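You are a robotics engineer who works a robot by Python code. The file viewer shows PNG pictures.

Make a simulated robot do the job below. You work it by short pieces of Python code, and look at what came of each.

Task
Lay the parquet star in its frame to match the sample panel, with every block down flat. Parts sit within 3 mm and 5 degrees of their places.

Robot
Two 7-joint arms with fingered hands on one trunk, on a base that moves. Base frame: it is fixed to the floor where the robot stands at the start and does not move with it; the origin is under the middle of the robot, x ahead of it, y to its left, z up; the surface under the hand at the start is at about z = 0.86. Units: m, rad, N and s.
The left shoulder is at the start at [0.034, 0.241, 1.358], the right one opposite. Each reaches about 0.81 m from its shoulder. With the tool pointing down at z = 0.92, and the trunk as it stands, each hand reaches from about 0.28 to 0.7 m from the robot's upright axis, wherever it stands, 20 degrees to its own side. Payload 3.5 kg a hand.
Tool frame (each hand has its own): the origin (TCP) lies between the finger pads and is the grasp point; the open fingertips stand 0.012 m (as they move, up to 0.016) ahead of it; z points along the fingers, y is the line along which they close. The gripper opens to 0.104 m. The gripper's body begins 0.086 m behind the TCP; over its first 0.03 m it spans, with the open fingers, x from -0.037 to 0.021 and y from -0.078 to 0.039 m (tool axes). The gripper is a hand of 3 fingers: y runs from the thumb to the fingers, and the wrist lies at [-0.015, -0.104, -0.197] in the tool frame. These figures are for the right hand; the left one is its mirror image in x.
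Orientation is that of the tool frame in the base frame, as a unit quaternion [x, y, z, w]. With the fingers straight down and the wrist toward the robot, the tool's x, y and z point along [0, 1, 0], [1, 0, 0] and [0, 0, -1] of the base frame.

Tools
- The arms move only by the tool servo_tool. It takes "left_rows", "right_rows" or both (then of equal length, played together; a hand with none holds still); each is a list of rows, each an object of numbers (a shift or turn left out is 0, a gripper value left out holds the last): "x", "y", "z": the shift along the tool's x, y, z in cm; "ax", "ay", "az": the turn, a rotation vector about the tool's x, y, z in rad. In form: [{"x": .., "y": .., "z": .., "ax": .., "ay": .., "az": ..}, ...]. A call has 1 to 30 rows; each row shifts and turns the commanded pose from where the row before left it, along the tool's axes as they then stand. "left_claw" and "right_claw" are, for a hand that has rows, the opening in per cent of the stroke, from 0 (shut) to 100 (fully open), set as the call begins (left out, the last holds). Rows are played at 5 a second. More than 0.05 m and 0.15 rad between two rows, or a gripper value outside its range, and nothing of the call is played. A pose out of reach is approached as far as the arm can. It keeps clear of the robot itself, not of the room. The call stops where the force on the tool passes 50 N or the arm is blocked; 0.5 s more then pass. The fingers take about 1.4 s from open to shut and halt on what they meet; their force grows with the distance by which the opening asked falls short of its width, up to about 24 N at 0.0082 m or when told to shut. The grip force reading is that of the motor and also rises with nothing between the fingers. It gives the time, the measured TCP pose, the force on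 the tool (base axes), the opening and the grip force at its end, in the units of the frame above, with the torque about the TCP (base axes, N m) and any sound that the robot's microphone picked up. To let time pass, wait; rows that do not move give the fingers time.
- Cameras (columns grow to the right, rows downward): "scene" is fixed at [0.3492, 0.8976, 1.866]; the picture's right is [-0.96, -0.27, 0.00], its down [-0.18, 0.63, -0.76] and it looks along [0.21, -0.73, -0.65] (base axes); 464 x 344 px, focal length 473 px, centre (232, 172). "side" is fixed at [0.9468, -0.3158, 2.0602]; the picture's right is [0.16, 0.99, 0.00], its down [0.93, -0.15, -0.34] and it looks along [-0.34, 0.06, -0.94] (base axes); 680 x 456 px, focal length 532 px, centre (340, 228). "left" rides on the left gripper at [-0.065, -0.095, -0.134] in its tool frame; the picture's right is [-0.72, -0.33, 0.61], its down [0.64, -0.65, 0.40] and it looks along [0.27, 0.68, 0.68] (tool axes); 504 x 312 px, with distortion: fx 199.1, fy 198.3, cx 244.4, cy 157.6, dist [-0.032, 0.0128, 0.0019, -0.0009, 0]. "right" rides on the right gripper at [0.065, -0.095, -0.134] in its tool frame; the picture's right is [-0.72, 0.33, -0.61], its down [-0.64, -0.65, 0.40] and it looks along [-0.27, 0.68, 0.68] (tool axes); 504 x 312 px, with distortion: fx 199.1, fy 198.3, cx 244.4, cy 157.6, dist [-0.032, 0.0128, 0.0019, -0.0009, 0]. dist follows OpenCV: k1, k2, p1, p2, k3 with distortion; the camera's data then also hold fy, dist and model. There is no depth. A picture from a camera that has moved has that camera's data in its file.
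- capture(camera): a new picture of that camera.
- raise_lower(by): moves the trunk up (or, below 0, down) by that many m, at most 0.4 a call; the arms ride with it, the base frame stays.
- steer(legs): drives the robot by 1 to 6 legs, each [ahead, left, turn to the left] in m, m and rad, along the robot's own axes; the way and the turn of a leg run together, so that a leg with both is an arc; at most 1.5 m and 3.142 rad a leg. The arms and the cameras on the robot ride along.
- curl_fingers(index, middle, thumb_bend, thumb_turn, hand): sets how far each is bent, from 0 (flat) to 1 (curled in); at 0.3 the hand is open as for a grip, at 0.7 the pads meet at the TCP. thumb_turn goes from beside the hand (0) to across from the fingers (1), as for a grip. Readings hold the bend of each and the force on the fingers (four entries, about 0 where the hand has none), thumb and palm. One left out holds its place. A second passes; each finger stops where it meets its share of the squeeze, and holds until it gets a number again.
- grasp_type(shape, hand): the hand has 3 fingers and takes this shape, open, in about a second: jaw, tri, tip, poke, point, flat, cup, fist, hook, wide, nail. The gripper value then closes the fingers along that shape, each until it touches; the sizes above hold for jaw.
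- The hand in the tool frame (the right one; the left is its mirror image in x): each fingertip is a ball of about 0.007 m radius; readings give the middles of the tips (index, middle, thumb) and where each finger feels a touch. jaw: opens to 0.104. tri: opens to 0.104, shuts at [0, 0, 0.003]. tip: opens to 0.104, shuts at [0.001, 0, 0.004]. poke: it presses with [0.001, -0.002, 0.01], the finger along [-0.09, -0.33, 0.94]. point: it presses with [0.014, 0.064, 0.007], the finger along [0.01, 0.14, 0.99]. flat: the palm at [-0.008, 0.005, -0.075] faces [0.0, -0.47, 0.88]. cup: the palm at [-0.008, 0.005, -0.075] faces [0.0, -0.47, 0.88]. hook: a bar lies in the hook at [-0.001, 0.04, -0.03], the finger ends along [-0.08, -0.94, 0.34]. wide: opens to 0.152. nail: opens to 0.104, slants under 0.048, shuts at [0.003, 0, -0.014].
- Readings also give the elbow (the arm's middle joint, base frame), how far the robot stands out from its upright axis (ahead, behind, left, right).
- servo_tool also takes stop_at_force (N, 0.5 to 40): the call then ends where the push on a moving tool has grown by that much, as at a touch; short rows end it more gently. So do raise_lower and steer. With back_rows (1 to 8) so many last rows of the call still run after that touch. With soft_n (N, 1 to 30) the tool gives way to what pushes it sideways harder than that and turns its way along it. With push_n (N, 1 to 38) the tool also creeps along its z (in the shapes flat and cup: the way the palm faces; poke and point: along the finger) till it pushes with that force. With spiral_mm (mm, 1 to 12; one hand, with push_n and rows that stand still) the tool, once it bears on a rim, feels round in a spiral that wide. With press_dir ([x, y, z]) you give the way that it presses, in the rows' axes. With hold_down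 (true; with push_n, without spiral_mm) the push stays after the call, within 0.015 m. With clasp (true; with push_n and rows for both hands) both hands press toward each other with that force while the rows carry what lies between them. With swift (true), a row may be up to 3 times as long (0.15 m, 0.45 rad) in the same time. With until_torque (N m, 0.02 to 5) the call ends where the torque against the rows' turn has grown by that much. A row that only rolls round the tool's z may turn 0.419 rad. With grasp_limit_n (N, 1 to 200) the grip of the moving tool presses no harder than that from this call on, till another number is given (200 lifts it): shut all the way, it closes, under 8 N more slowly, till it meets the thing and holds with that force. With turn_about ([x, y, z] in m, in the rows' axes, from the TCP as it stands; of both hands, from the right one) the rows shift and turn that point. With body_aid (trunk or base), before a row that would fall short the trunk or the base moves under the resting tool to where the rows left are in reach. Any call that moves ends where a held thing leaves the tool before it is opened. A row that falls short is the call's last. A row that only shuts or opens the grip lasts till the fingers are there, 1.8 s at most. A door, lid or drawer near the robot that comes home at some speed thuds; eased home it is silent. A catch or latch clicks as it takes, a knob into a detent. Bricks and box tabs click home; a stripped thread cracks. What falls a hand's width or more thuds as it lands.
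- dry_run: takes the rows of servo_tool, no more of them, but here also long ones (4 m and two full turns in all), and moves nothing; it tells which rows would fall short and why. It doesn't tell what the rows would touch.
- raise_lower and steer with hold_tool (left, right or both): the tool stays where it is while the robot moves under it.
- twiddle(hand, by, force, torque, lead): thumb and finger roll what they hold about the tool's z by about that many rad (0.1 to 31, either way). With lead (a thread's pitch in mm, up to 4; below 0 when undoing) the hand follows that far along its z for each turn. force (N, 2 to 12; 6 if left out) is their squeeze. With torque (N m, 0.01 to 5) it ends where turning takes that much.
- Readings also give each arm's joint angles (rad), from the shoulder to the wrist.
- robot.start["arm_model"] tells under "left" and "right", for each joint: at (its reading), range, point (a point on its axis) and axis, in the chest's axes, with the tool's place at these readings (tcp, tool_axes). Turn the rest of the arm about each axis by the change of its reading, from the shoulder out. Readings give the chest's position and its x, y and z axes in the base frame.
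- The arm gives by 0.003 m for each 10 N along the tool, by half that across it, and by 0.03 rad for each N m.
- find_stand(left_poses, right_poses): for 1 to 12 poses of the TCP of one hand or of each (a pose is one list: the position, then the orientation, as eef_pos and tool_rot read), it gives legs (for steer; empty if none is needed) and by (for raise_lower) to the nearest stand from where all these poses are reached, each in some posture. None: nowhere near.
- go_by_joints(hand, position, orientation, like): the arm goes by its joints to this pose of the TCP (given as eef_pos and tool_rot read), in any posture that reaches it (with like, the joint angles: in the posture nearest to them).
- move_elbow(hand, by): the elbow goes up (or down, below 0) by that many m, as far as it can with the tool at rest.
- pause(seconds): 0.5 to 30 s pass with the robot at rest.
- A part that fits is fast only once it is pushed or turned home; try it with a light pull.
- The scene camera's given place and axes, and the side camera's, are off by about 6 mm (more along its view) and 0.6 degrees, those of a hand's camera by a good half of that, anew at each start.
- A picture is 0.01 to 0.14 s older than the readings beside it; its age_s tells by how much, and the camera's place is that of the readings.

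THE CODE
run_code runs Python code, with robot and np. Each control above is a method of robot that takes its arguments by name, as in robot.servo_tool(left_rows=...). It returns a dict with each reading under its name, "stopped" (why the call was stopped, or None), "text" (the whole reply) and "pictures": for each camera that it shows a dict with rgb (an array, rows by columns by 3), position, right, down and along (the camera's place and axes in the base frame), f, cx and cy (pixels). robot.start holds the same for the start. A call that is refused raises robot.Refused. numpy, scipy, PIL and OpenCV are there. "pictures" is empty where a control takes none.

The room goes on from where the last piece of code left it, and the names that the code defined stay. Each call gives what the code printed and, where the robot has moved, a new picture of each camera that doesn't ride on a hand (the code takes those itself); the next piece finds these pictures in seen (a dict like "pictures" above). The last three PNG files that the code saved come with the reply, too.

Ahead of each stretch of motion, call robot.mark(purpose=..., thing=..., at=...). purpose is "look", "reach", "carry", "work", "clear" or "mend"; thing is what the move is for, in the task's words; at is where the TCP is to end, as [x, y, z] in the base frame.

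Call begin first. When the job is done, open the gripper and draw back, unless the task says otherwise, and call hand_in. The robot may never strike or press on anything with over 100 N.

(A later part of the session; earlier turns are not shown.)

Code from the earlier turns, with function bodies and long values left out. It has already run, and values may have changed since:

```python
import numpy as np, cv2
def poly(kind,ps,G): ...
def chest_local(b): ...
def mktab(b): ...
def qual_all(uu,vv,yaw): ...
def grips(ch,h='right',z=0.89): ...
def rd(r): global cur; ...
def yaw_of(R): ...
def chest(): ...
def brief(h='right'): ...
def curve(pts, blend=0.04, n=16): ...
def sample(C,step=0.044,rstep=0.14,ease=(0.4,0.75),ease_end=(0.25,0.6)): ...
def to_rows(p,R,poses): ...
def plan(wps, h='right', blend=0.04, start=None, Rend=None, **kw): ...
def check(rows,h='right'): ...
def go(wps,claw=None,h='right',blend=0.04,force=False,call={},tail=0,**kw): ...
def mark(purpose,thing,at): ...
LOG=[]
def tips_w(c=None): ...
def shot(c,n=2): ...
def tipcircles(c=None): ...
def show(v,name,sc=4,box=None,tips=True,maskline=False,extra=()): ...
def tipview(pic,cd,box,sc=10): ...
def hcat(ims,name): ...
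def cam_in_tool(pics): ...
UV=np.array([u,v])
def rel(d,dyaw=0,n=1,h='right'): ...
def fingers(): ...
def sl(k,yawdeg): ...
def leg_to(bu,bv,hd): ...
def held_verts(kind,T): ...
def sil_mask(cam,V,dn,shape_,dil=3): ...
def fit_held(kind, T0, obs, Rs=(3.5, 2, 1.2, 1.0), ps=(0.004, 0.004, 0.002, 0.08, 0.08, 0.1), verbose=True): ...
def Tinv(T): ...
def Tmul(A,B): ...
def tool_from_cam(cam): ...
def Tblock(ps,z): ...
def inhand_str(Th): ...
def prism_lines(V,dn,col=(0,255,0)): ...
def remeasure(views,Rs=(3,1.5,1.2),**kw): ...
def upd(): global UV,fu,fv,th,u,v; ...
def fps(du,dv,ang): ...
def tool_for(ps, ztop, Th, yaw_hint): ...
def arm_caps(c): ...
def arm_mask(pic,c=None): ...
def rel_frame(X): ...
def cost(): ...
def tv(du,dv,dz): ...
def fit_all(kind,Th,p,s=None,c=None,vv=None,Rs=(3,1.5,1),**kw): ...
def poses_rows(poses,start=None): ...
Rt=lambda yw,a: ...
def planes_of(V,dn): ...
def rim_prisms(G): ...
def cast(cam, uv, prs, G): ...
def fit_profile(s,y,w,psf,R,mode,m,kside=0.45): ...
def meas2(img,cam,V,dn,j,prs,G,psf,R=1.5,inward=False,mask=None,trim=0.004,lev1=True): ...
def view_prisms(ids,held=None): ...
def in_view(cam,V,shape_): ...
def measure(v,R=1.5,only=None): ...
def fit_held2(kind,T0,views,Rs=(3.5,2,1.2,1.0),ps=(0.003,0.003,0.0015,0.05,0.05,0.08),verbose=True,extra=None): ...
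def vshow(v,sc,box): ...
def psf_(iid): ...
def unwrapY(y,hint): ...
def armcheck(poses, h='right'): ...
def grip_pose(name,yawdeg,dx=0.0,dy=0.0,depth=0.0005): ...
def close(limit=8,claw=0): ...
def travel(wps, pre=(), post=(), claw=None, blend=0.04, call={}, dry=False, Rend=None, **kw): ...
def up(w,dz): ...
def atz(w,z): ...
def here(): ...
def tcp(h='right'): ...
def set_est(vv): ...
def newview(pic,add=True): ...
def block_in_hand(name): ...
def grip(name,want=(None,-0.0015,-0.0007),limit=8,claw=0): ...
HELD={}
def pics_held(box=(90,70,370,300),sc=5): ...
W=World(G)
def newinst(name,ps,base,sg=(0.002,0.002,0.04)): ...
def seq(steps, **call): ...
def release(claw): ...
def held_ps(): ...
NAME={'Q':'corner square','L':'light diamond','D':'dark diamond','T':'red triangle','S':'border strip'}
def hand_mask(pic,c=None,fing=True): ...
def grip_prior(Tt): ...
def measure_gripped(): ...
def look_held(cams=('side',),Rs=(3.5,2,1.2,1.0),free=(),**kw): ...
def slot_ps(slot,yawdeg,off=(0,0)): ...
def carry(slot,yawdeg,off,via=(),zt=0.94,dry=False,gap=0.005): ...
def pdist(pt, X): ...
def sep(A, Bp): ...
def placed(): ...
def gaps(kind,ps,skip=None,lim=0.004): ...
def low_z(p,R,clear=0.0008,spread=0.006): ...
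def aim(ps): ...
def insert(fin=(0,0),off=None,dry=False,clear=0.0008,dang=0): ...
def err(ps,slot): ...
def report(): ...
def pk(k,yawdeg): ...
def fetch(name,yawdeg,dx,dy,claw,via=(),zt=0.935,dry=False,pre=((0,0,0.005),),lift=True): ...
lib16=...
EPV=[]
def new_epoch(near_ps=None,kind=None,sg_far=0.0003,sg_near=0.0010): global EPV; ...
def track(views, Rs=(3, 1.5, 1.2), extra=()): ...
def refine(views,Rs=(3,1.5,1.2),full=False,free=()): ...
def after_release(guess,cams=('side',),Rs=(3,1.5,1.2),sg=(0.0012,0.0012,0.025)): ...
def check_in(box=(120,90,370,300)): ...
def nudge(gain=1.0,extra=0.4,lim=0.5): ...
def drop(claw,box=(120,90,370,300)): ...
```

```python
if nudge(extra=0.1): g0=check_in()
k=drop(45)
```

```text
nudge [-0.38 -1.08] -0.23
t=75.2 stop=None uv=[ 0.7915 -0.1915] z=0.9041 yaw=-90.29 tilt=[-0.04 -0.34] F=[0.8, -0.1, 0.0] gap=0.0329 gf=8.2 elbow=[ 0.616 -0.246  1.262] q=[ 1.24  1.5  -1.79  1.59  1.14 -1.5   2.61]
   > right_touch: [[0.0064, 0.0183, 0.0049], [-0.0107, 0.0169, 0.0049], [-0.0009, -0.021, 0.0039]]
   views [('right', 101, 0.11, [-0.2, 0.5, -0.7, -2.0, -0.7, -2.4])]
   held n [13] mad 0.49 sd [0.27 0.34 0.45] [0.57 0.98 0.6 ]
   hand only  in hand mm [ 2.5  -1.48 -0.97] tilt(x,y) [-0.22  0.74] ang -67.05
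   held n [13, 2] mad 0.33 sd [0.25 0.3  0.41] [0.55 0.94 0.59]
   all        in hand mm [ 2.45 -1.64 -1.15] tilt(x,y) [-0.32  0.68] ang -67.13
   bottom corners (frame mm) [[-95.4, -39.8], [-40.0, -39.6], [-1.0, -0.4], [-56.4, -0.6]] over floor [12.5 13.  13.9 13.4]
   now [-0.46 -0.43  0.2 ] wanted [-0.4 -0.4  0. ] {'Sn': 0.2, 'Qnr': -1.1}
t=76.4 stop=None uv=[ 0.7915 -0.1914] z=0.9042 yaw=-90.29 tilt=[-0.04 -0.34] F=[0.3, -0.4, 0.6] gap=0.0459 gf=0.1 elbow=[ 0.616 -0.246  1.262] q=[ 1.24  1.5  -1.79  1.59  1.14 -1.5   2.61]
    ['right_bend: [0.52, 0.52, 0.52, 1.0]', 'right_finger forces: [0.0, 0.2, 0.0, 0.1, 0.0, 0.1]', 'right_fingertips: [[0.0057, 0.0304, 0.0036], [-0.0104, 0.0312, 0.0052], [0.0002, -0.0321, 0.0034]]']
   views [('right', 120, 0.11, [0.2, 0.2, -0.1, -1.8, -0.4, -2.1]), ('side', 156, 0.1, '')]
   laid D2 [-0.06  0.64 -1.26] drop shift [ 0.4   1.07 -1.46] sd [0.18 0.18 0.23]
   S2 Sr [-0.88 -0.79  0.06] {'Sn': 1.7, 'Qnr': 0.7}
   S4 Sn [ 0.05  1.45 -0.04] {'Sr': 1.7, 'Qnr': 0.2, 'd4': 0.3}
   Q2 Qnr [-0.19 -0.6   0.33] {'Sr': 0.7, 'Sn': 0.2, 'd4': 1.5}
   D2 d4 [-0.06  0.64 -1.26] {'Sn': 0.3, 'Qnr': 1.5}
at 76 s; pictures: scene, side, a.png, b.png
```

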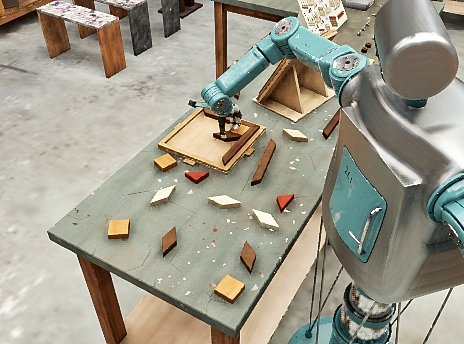

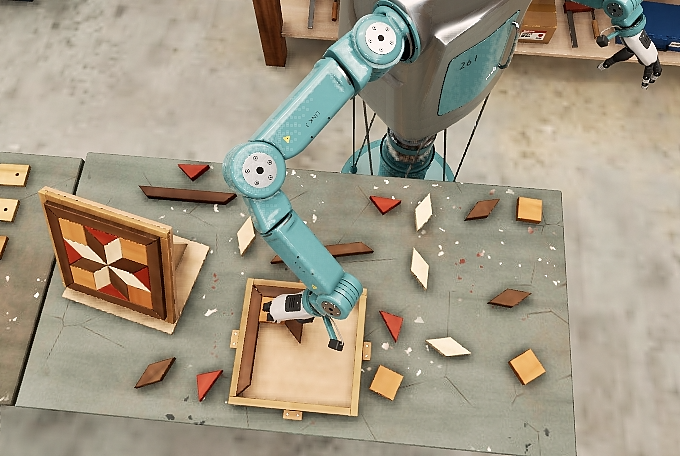

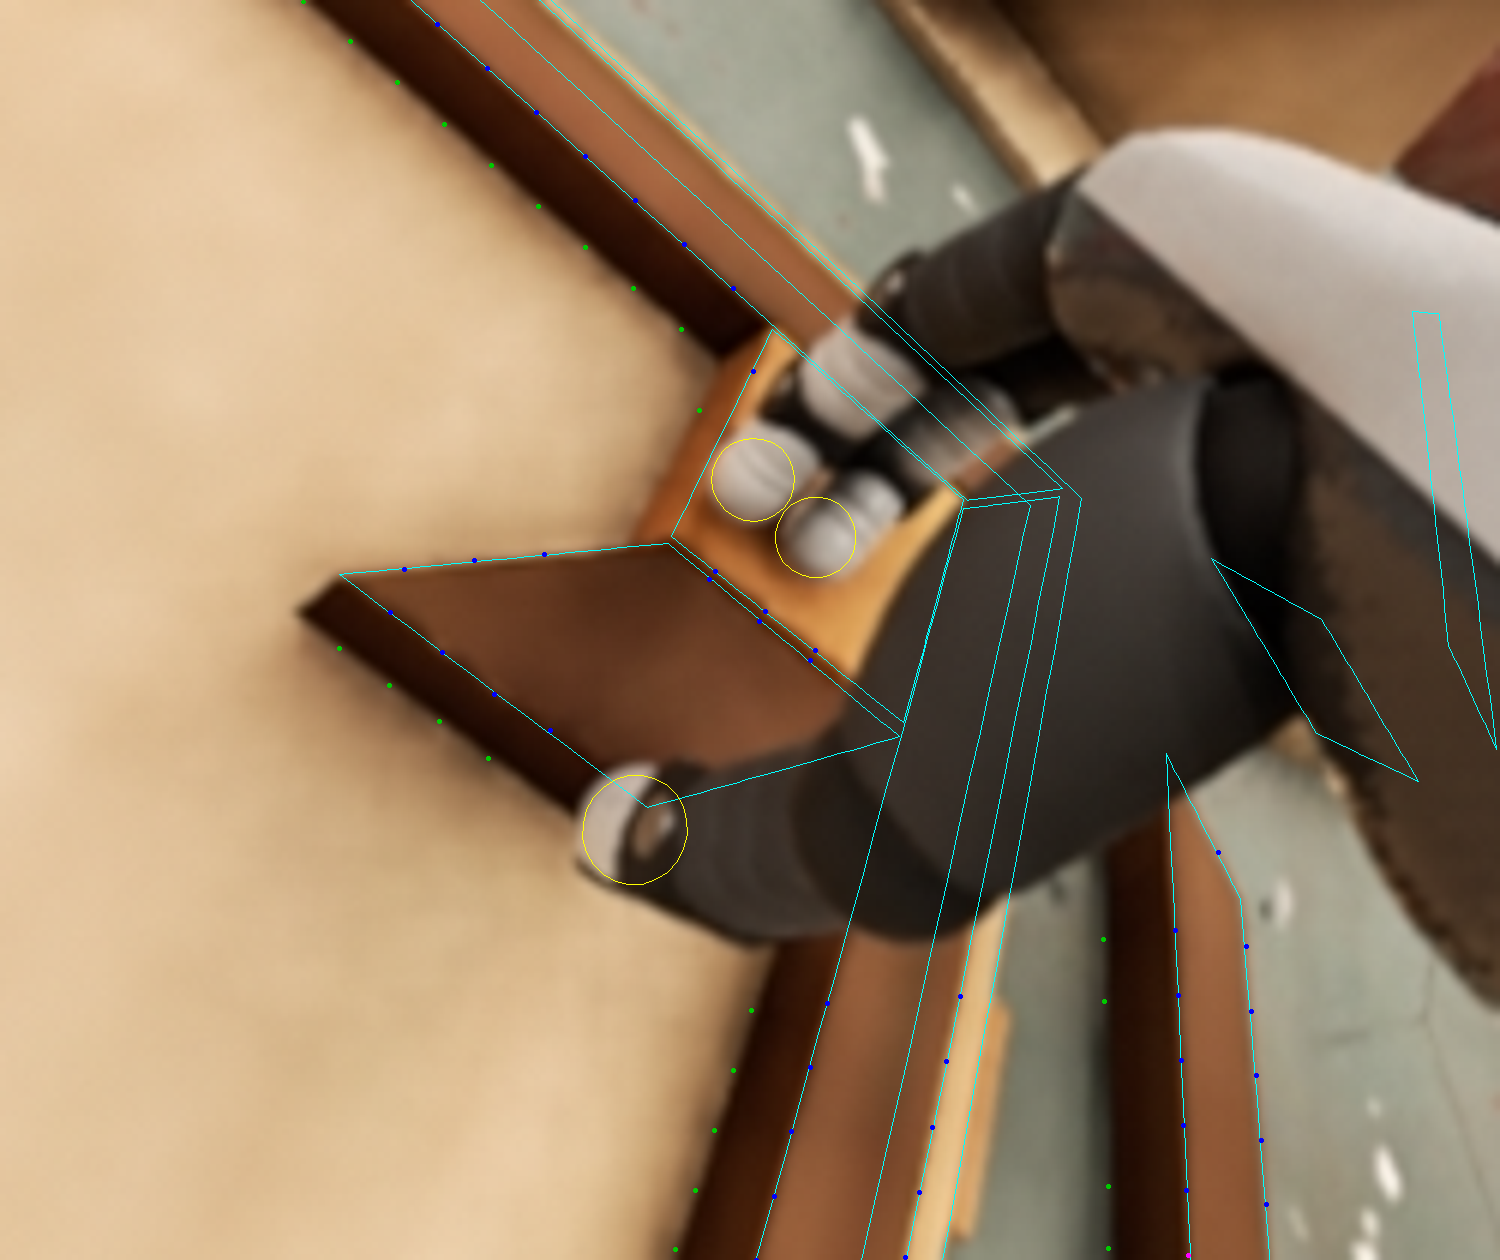

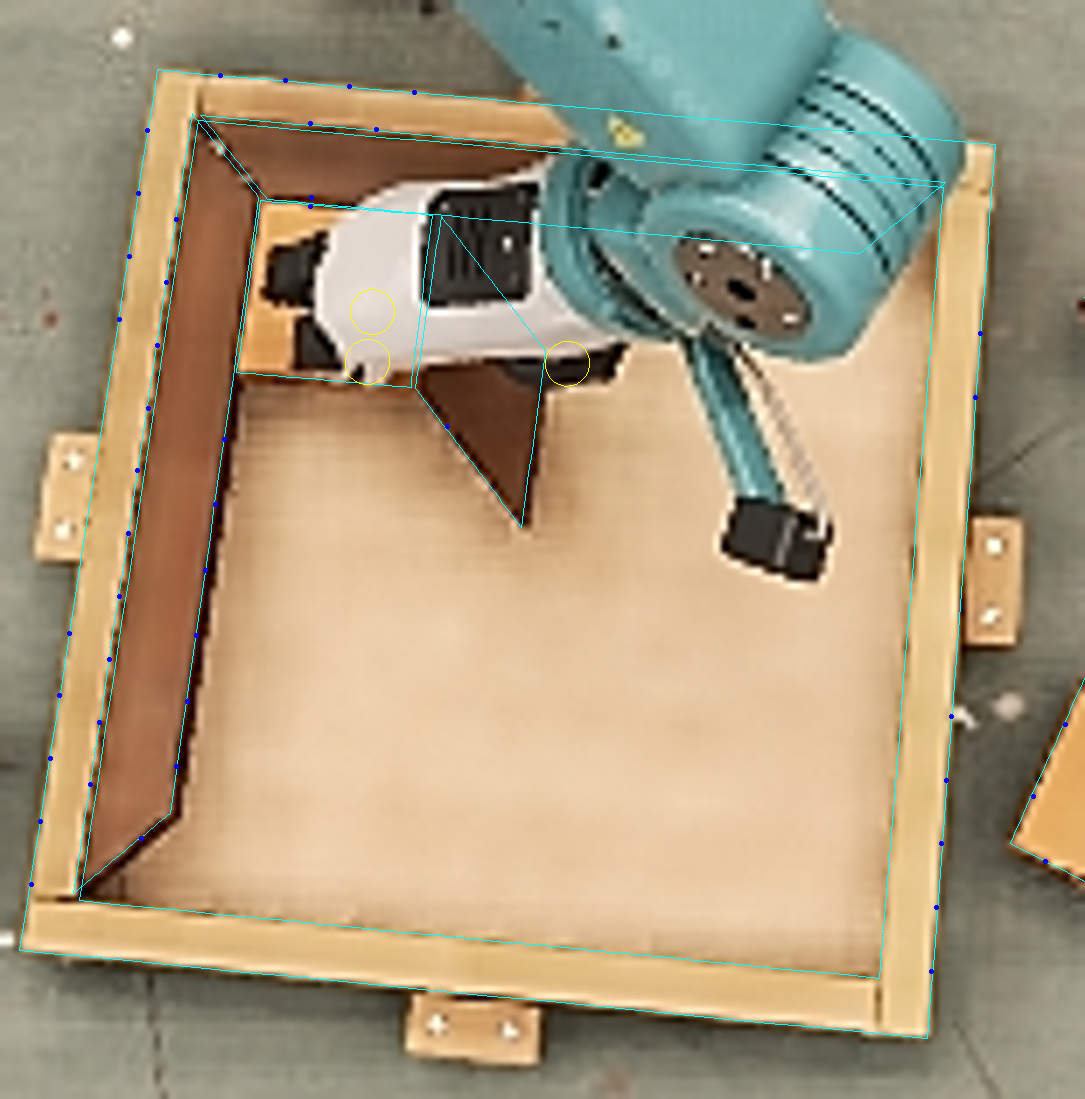

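```python
def pick(name,yawdeg,want,claw,**kw):
    vv=fetch(name,yawdeg,-want[0],0.0015,claw,**kw)
    if vv is None: return None
    report(); vshow(HELD['views'][1],7,(225,268,380,425)).save('b.png')
    Th=block_in_hand(name); assert np.all(np.abs(Th[0]-[want[0],-0.0015,0])<0.005) and vv['n']>15,'check'
    grip(name,want=(want[0],None,want[1] if len(want)>1 else -0.0008)); Th=measure_gripped(); vshow(HELD['views'][0],6,(140,110,320,280)).save('c.png'); return Th
Th=pick('L4',-34,(0.003,),53)
if Th is not None: carry('d5',-45,(4,1),dry=True)
```

```text
t=79.5 stop=None uv=[0.8174 0.1541] z=0.8782 yaw=-34.39 tilt=[-0.25  0.03] F=[0.5, 0.7, -1.2] gap=0.0546 gf=0.1 elbow=[ 0.663 -0.039  1.212] q=[ 1.35  0.75 -1.84  1.34  0.88 -1.43  2.22]
   rows 14 miss mm [-0.15  0.42 -2.07] yaw deg -0.33
   views [('right', 27, 0.18, [1.0, -1.3, -0.7, 1.2, 1.9, -0.8]), ('side', 190, 0.1, '')]
    in hand mm [ 3.17 -1.69 -0.11] tilt(x,y) [-0.29  0.31] ang -66.17 z by readings -1.99
   S2 Sr [-0.89 -0.76  0.06] {'Sn': 2.0, 'Qnr': 0.7}
   S4 Sn [-0.14  1.5  -0.11] {'Sr': 2.0, 'Qnr': 0.5, 'd4': 0.3}
   Q2 Qnr [-0.13 -0.58  0.34] {'Sr': 0.7, 'Sn': 0.5, 'd4': 1.6}
   D2 d4 [-0.23  0.78 -1.35] {'Sn': 0.3, 'Qnr': 1.6}
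   before in hand mm [ 3.17 -1.69 -0.11] tilt(x,y) [-0.29  0.31] ang -66.17 fix [0.  0.  0.7]
t=80.8 stop=None uv=[0.8175 0.1538] z=0.8783 yaw=-34.39 tilt=[-0.25  0.03] F=[-0.3, -0.8, -0.9] gap=0.0354 gf=8.4 elbow=[ 0.663 -0.039  1.212] q=[ 1.35  0.75 -1.84  1.34  0.88 -1.43  2.22]
   > right_touch: [[0.0061, 0.0194, 0.0045], [-0.0112, 0.0191, 0.0037], [-0.0011, -0.0205, 0.0033]]
    ['right_bend: [0.57, 0.57, 0.56, 1.0]', 'right_finger forces: [3.0, 2.3, 0.0, 0.0, 5.3, 0.0]', 'right_fingertips: [[0.0056, 0.0243, 0.0043], [-0.0104, 0.0242, 0.0046], [-0.0004, -0.0259, 0.003]]', 'right_touch: [[0.0061, 0.0194, 0.0045], [-0.0112, 0.0191, 0.0037], [-0.0011, -0.0205, 0.0033]]']
   views [('right', 22, 0.12, [0.5, -0.6, -0.2, 1.1, 0.3, -0.5]), ('side', 189, 0.09, '')]
   gripped in hand mm [ 3.53 -1.1  -1.1 ] tilt(x,y) [-0.2   0.25] ang -66.49
NOT MOVED: 14 every row is in reach elbow min z 1.214
at 81 s; pictures: scene, side, b.png, c.png
```

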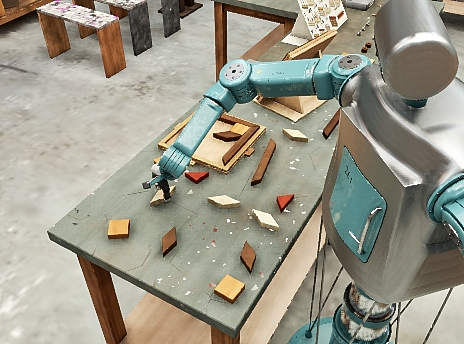

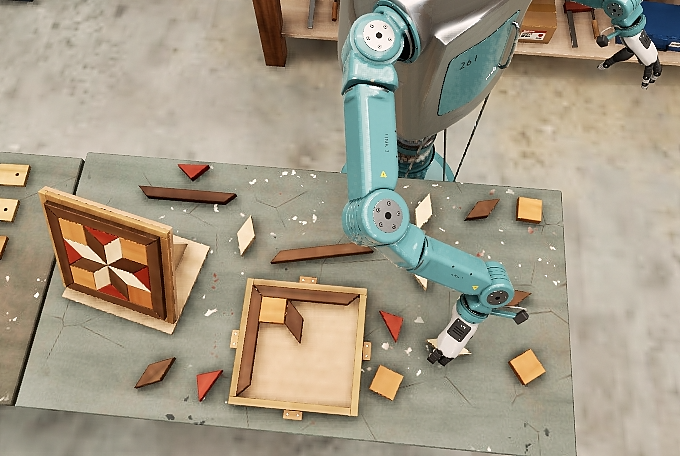

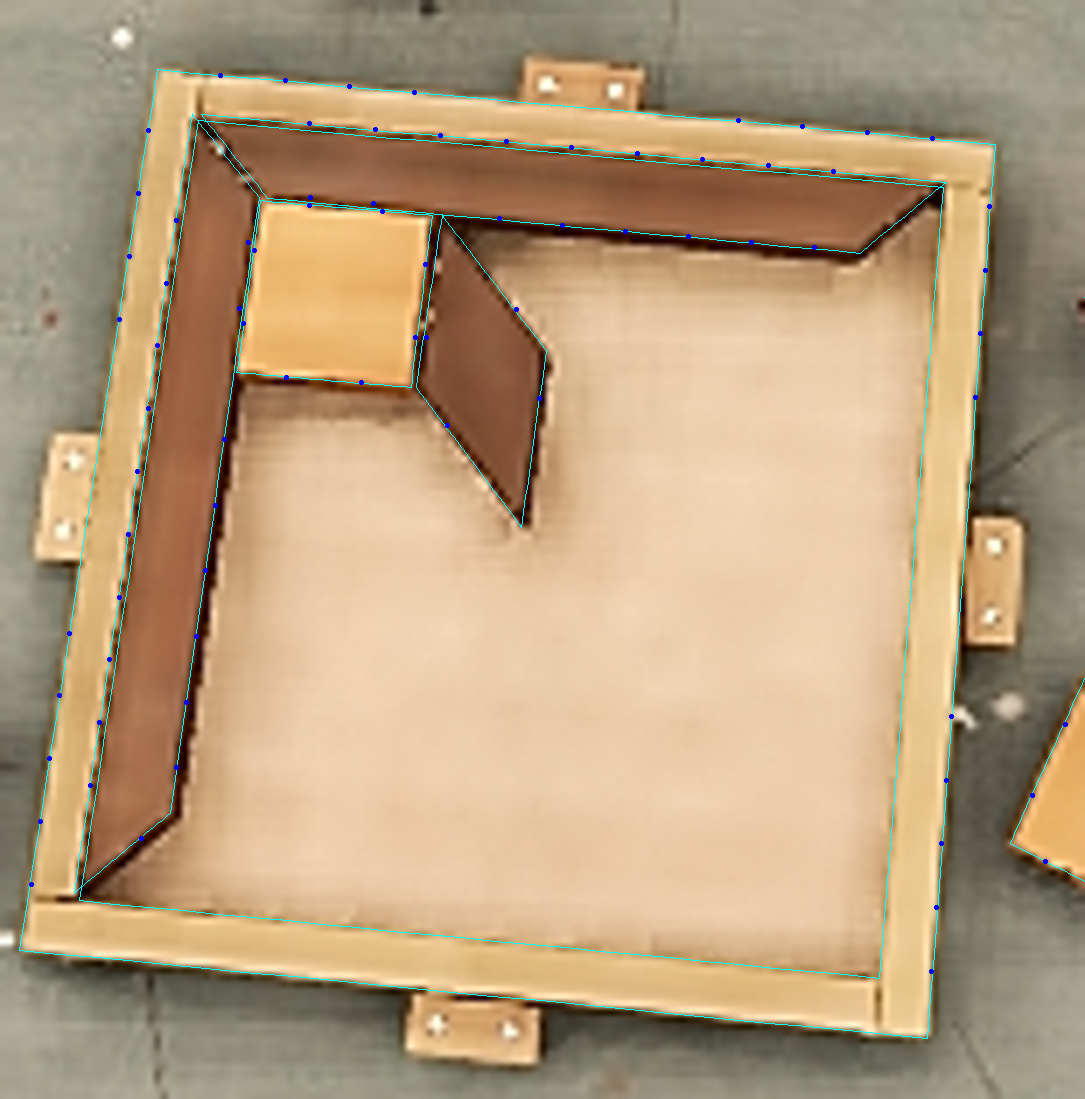

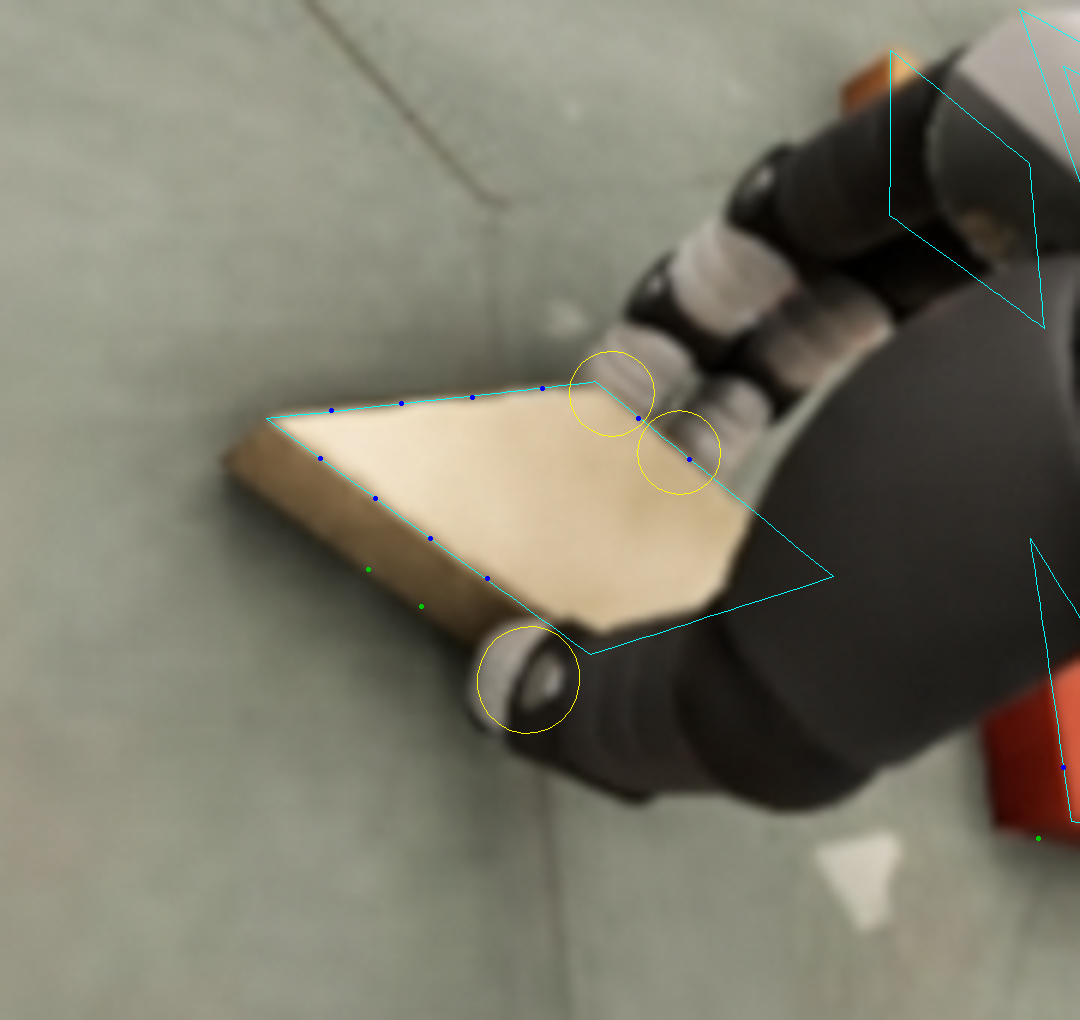

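```python
def touch_y():
    ys=[]
    for c in LOG[::-1]:
        if c['right_grasp_force']<4: break
        t=c.get('right_touch')
        if t and all(isinstance(x,(list,tuple)) for x in t[:3]): ys.append(((t[0][1]+t[1][1])/2+t[2][1])/2)
        if len(ys)>=3: break
    return (np.mean(ys),0.00035+0.0002/len(ys)) if ys else None
def grip_prior(Tt):
    z0=HELD['z0']; up0=HELD['up0']; ty=touch_y() if HELD['kind']!='T' else None
    def f(T):
        Th=Tmul(Tinv(Tt),T); g=HELD['gc']; nz=Th[1][:,2]; z=Th[0][2]-(nz[0]*(g[0]-Th[0][0])+nz[1]*(g[1]-Th[0][1]))/nz[2]
        r=np.r_[(z-z0)/0.0006,(nz[:2]-up0[:2])/np.radians([1.2,1.2])]
        if ty: r=np.r_[r,((Th[0]-nz*0.0045)[1]-ty[0])/ty[1]]
        return r
    return f
print(cur.get('right_touch'),touch_y())
if carry('d5',-45,(4,1)) is not None:
    T=look_held(); print(err(held_ps(),'d5')); pics_held((120,90,370,300),6); insert(fin=(-0.4,-0.2),dry=True)
```

```text
[[0.0061, 0.0194, 0.0045], [-0.0112, 0.0191, 0.0037], [-0.0011, -0.0205, 0.0033]] (np.float64(-0.0006250000000000006), 0.00055)
t=84.0 stop=None uv=[ 0.8261 -0.2186] z=0.9133 yaw=-45.56 tilt=[0.05 0.25] F=[-0.5, 0.4, -0.2] gap=0.0342 gf=7.8 elbow=[ 0.572 -0.293  1.285] q=[ 1.31  1.71 -1.9   1.72  0.76 -1.08  2.03]
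   > right_touch: [[0.0063, 0.018, 0.0043], [-0.0105, 0.0195, 0.0038], [0.0007, -0.02, 0.0026]]
   rows 14 miss mm [ 0.92 -0.84 -0.44] yaw deg 0.45
    ['right_bend: [0.58, 0.57, 0.56, 1.0]', 'right_finger forces: [4.6, 3.1, 0.1, 0.0, 7.5, 0.0]', 'right_fingertips: [[0.0066, 0.0234, 0.004], [-0.0104, 0.0242, 0.0046], [-0.0004, -0.0259, 0.003]]', 'right_touch: [[0.0063, 0.018, 0.0043], [-0.0105, 0.0195, 0.0038], [0.0007, -0.02, 0.0026]]']
   views [('right', 110, 0.15, [0.1, -0.7, -0.6, -0.4, -1.0, 1.1])]
   held n [9] mad 0.93 sd [0.22 0.33 0.49] [0.93 0.93 0.55]
   hand only  in hand mm [ 3.58 -0.62 -0.95] tilt(x,y) [0.98 2.11] ang -67.18
   held n [9, 3] mad 0.75 sd [0.2  0.29 0.43] [0.88 0.86 0.51]
   all        in hand mm [ 3.58 -0.74 -1.12] tilt(x,y) [0.83 2.12] ang -67.15
   bottom corners (frame mm) [[-34.5, -93.5], [4.8, -54.5], [5.1, 0.8], [-34.2, -38.2]] over floor [22.8 21.9 22.8 23.7]
[ 5.49  1.3  -0.25]
   fix [-1.36 -0.35] yaw 0.25 down -9.7 slide [-4.4 -1.2] gaps on entry {'Sr': 2.6, 'd4': 2.1} at the end {'Sr': 1.4, 'Qnr': 0.3, 'd4': -0.1}
at 84 s; pictures: scene, side, a.png, b.png
```

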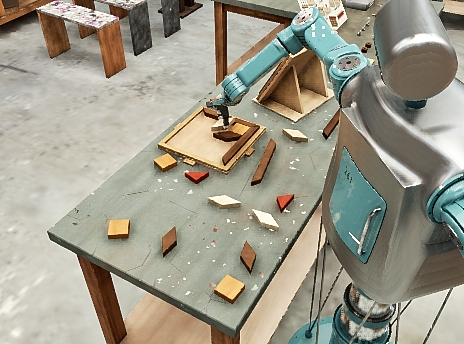

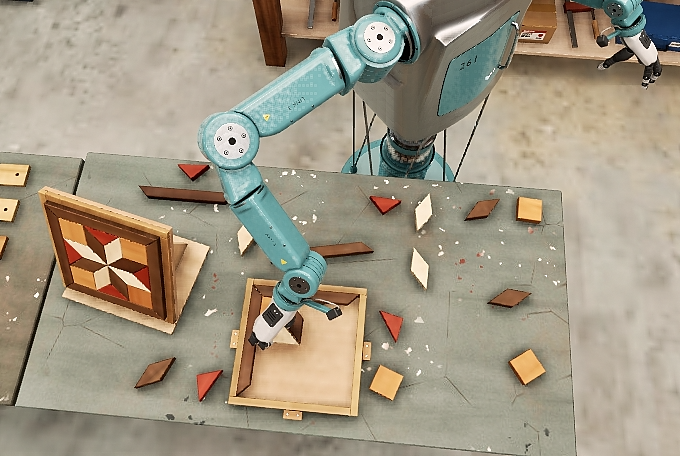

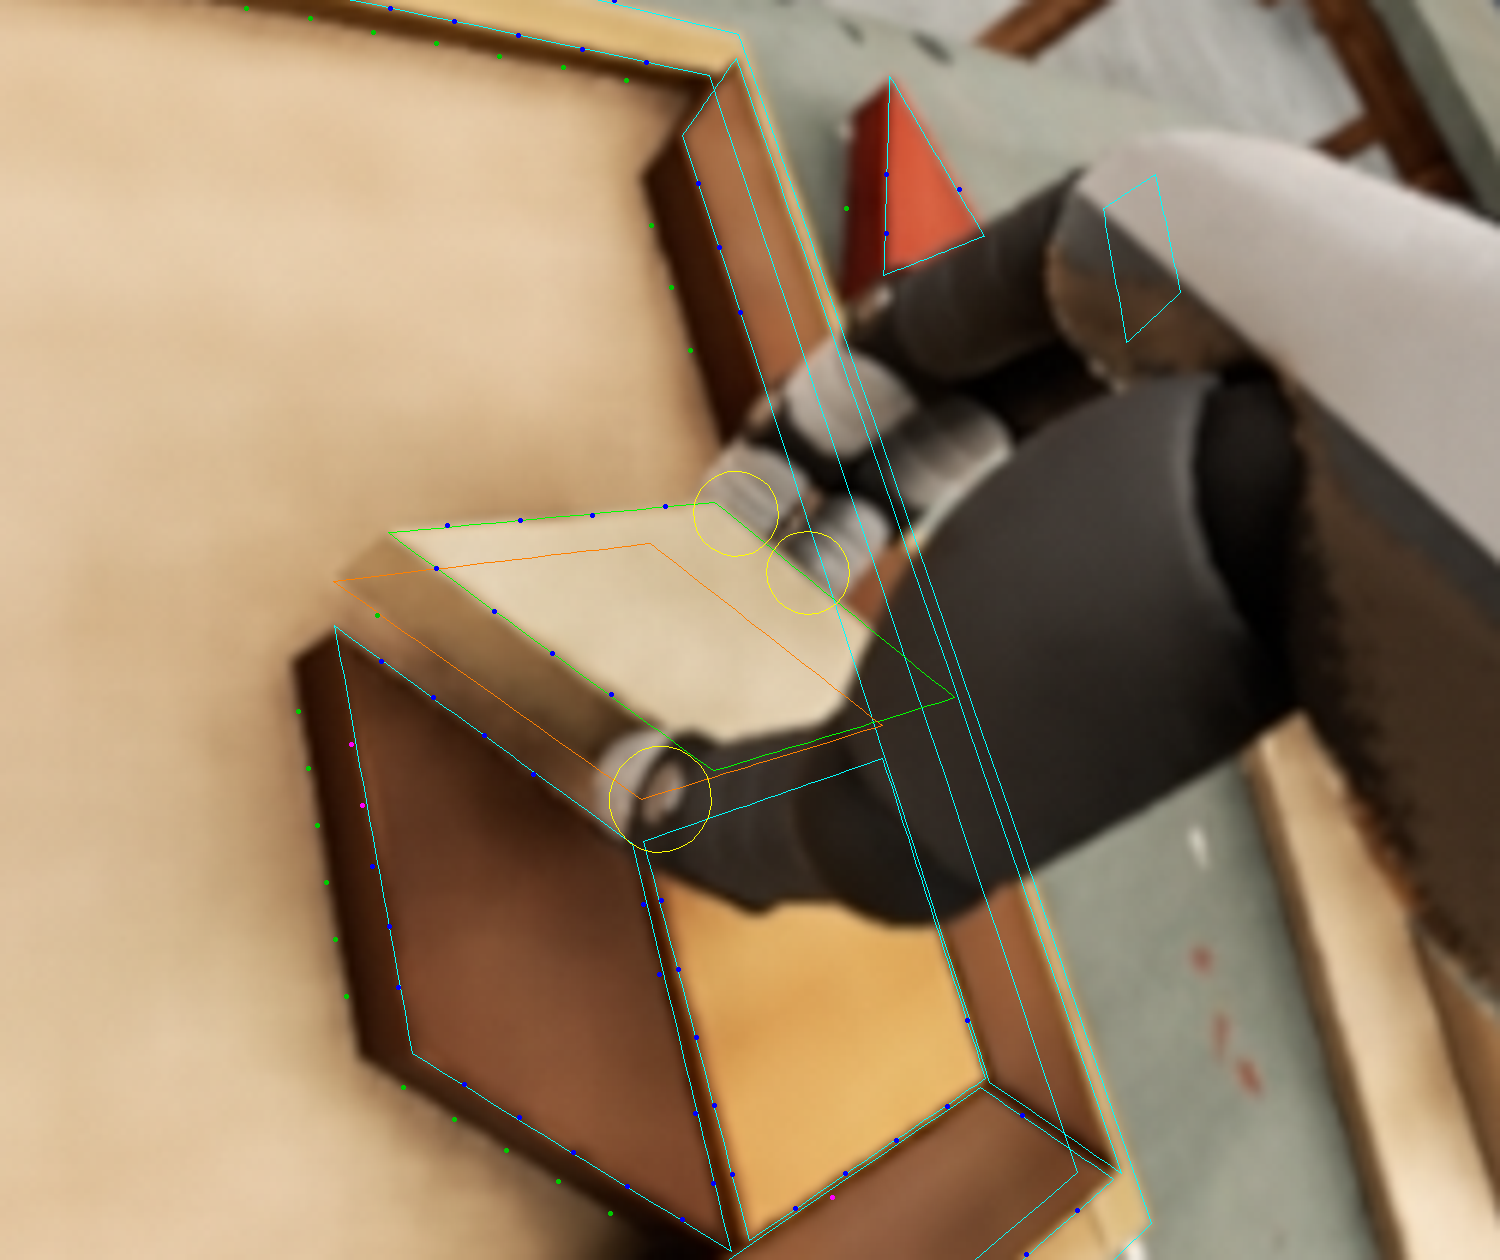

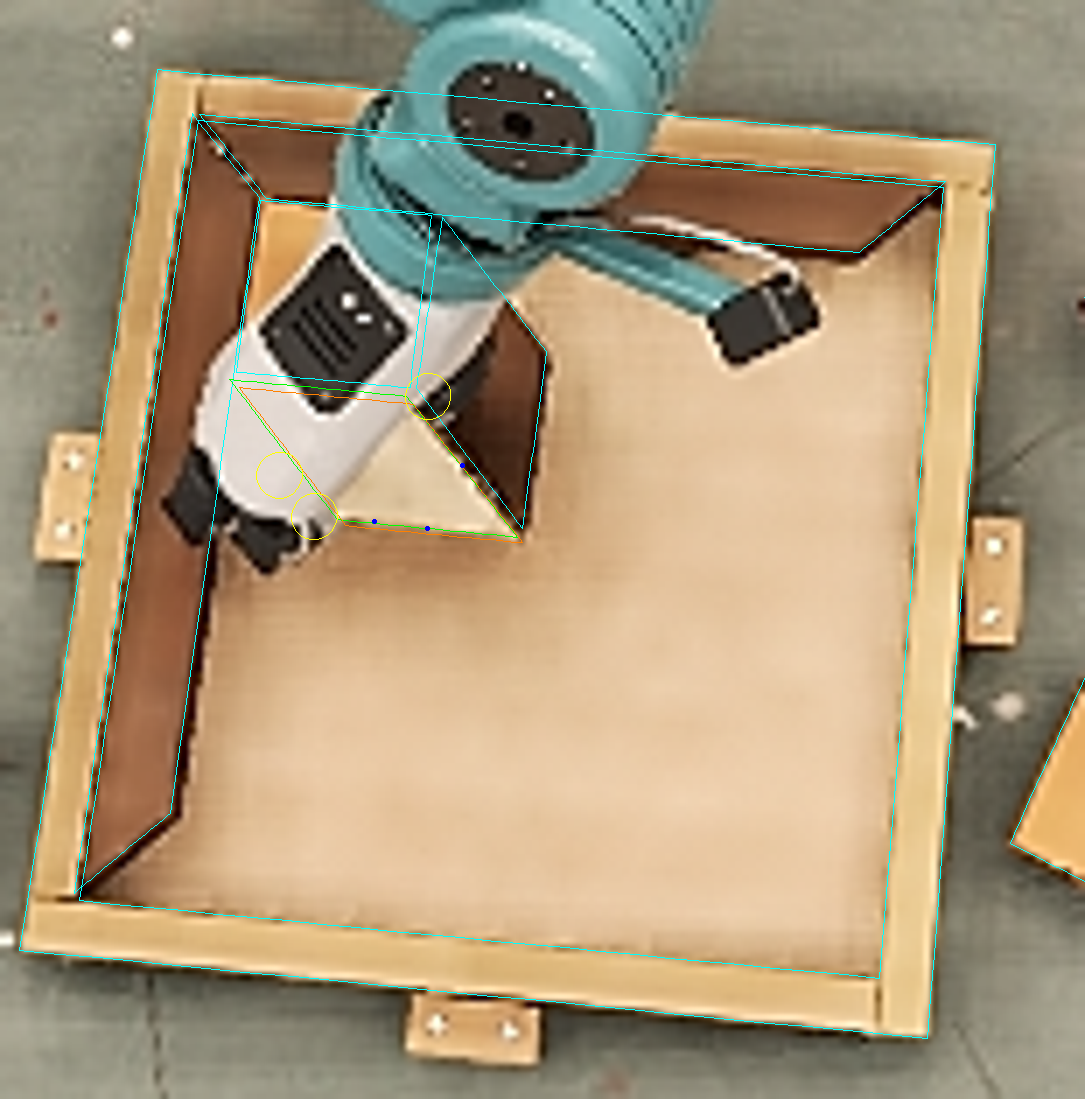

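```python
insert(fin=(-0.3,-0.4)); g0=check_in()
if nudge(extra=0.1,lim=0.6): g0=check_in()
```

```text
fix [-1.36 -0.35] yaw 0.25 down -9.7 slide [-4.3 -1.4] gaps on entry {'Sr': 2.6, 'd4': 2.1} at the end {'Sr': 1.2, 'Qnr': 0.4, 'd4': 0.1}
t=85.5 stop=None uv=[ 0.8213 -0.2195] z=0.9045 yaw=-45.56 tilt=[-0.06  0.22] F=[-0.2, 0.1, 0.9] gap=0.0342 gf=8.1 elbow=[ 0.573 -0.291  1.285] q=[ 1.29  1.71 -1.92  1.73  0.74 -1.06  2.07]
   > right_touch: [[0.0063, 0.0178, 0.0048], [-0.0108, 0.0186, 0.0042], [-0.0004, -0.0205, 0.0032]]
    ['right_bend: [0.58, 0.57, 0.56, 1.0]', 'right_finger forces: [4.6, 3.1, 0.0, 0.0, 7.6, 0.1]', 'right_fingertips: [[0.0066, 0.0234, 0.004], [-0.0104, 0.0242, 0.0046], [-0.0004, -0.0259, 0.003]]', 'right_touch: [[0.0063, 0.0178, 0.0048], [-0.0108, 0.0186, 0.0042], [-0.0004, -0.0205, 0.0032]]']
   views [('right', 113, 0.13, [-0.6, -0.2, 0.2, -1.8, -1.9, -0.3])]
   held n [9] mad 0.45 sd [0.23 0.31 0.44] [0.82 0.94 0.54]
   hand only  in hand mm [ 3.66 -0.78 -1.05] tilt(x,y) [0.53 0.58] ang -67.42
   held n [9, 3] mad 0.49 sd [0.21 0.28 0.4 ] [0.77 0.89 0.5 ]
   all        in hand mm [ 3.64 -1.04 -1.43] tilt(x,y) [0.07 0.4 ] ang -67.34
   bottom corners (frame mm) [[-39.2, -94.5], [0.2, -55.7], [0.7, -0.3], [-38.8, -39.1]] over floor [13.4 13.1 13.4 13.7]
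   now [ 0.62  0.35 -0.47] wanted [-0.3 -0.4  0. ] {'Sr': 1.8, 'Qnr': 1.0, 'd4': 0.7}
   nudge [-0.94 -0.84] 0.47
t=86.1 stop=None uv=[ 0.821  -0.2202] z=0.9033 yaw=-45.09 tilt=[0.05 0.25] F=[0.7, -0.1, 0.2] gap=0.0342 gf=7.8 elbow=[ 0.572 -0.29   1.283] q=[ 1.29  1.71 -1.92  1.73  0.74 -1.05  2.06]
   > right_touch: [[0.0061, 0.0172, 0.0039], [-0.0113, 0.0191, 0.0038], [0.0, -0.0211, 0.0032]]
   views [('right', 112, 0.14, [-0.2, -0.7, -0.5, -2.3, -1.3, 2.0])]
   held n [9] mad 0.34 sd [0.2  0.31 0.44] [0.86 0.98 0.52]
   hand only  in hand mm [ 3.7  -0.89 -1.21] tilt(x,y) [1.64 1.03] ang -67.85
   held n [9, 3] mad 0.63 sd [0.18 0.28 0.4 ] [0.79 0.89 0.47]
   all        in hand mm [ 3.7  -1.17 -1.61] tilt(x,y) [0.89 0.82] ang -67.62
   bottom corners (frame mm) [[-40.1, -95.0], [-0.7, -56.1], [-0.3, -0.8], [-39.7, -39.6]] over floor [14. 13. 13. 14.]
   now [-0.14 -0.1  -0.39] wanted [-0.3 -0.4  0. ] {'Sr': 1.4, 'Qnr': 0.1, 'd4': 0.3}
at 86 s; pictures: scene, side, a.png, b.png
```

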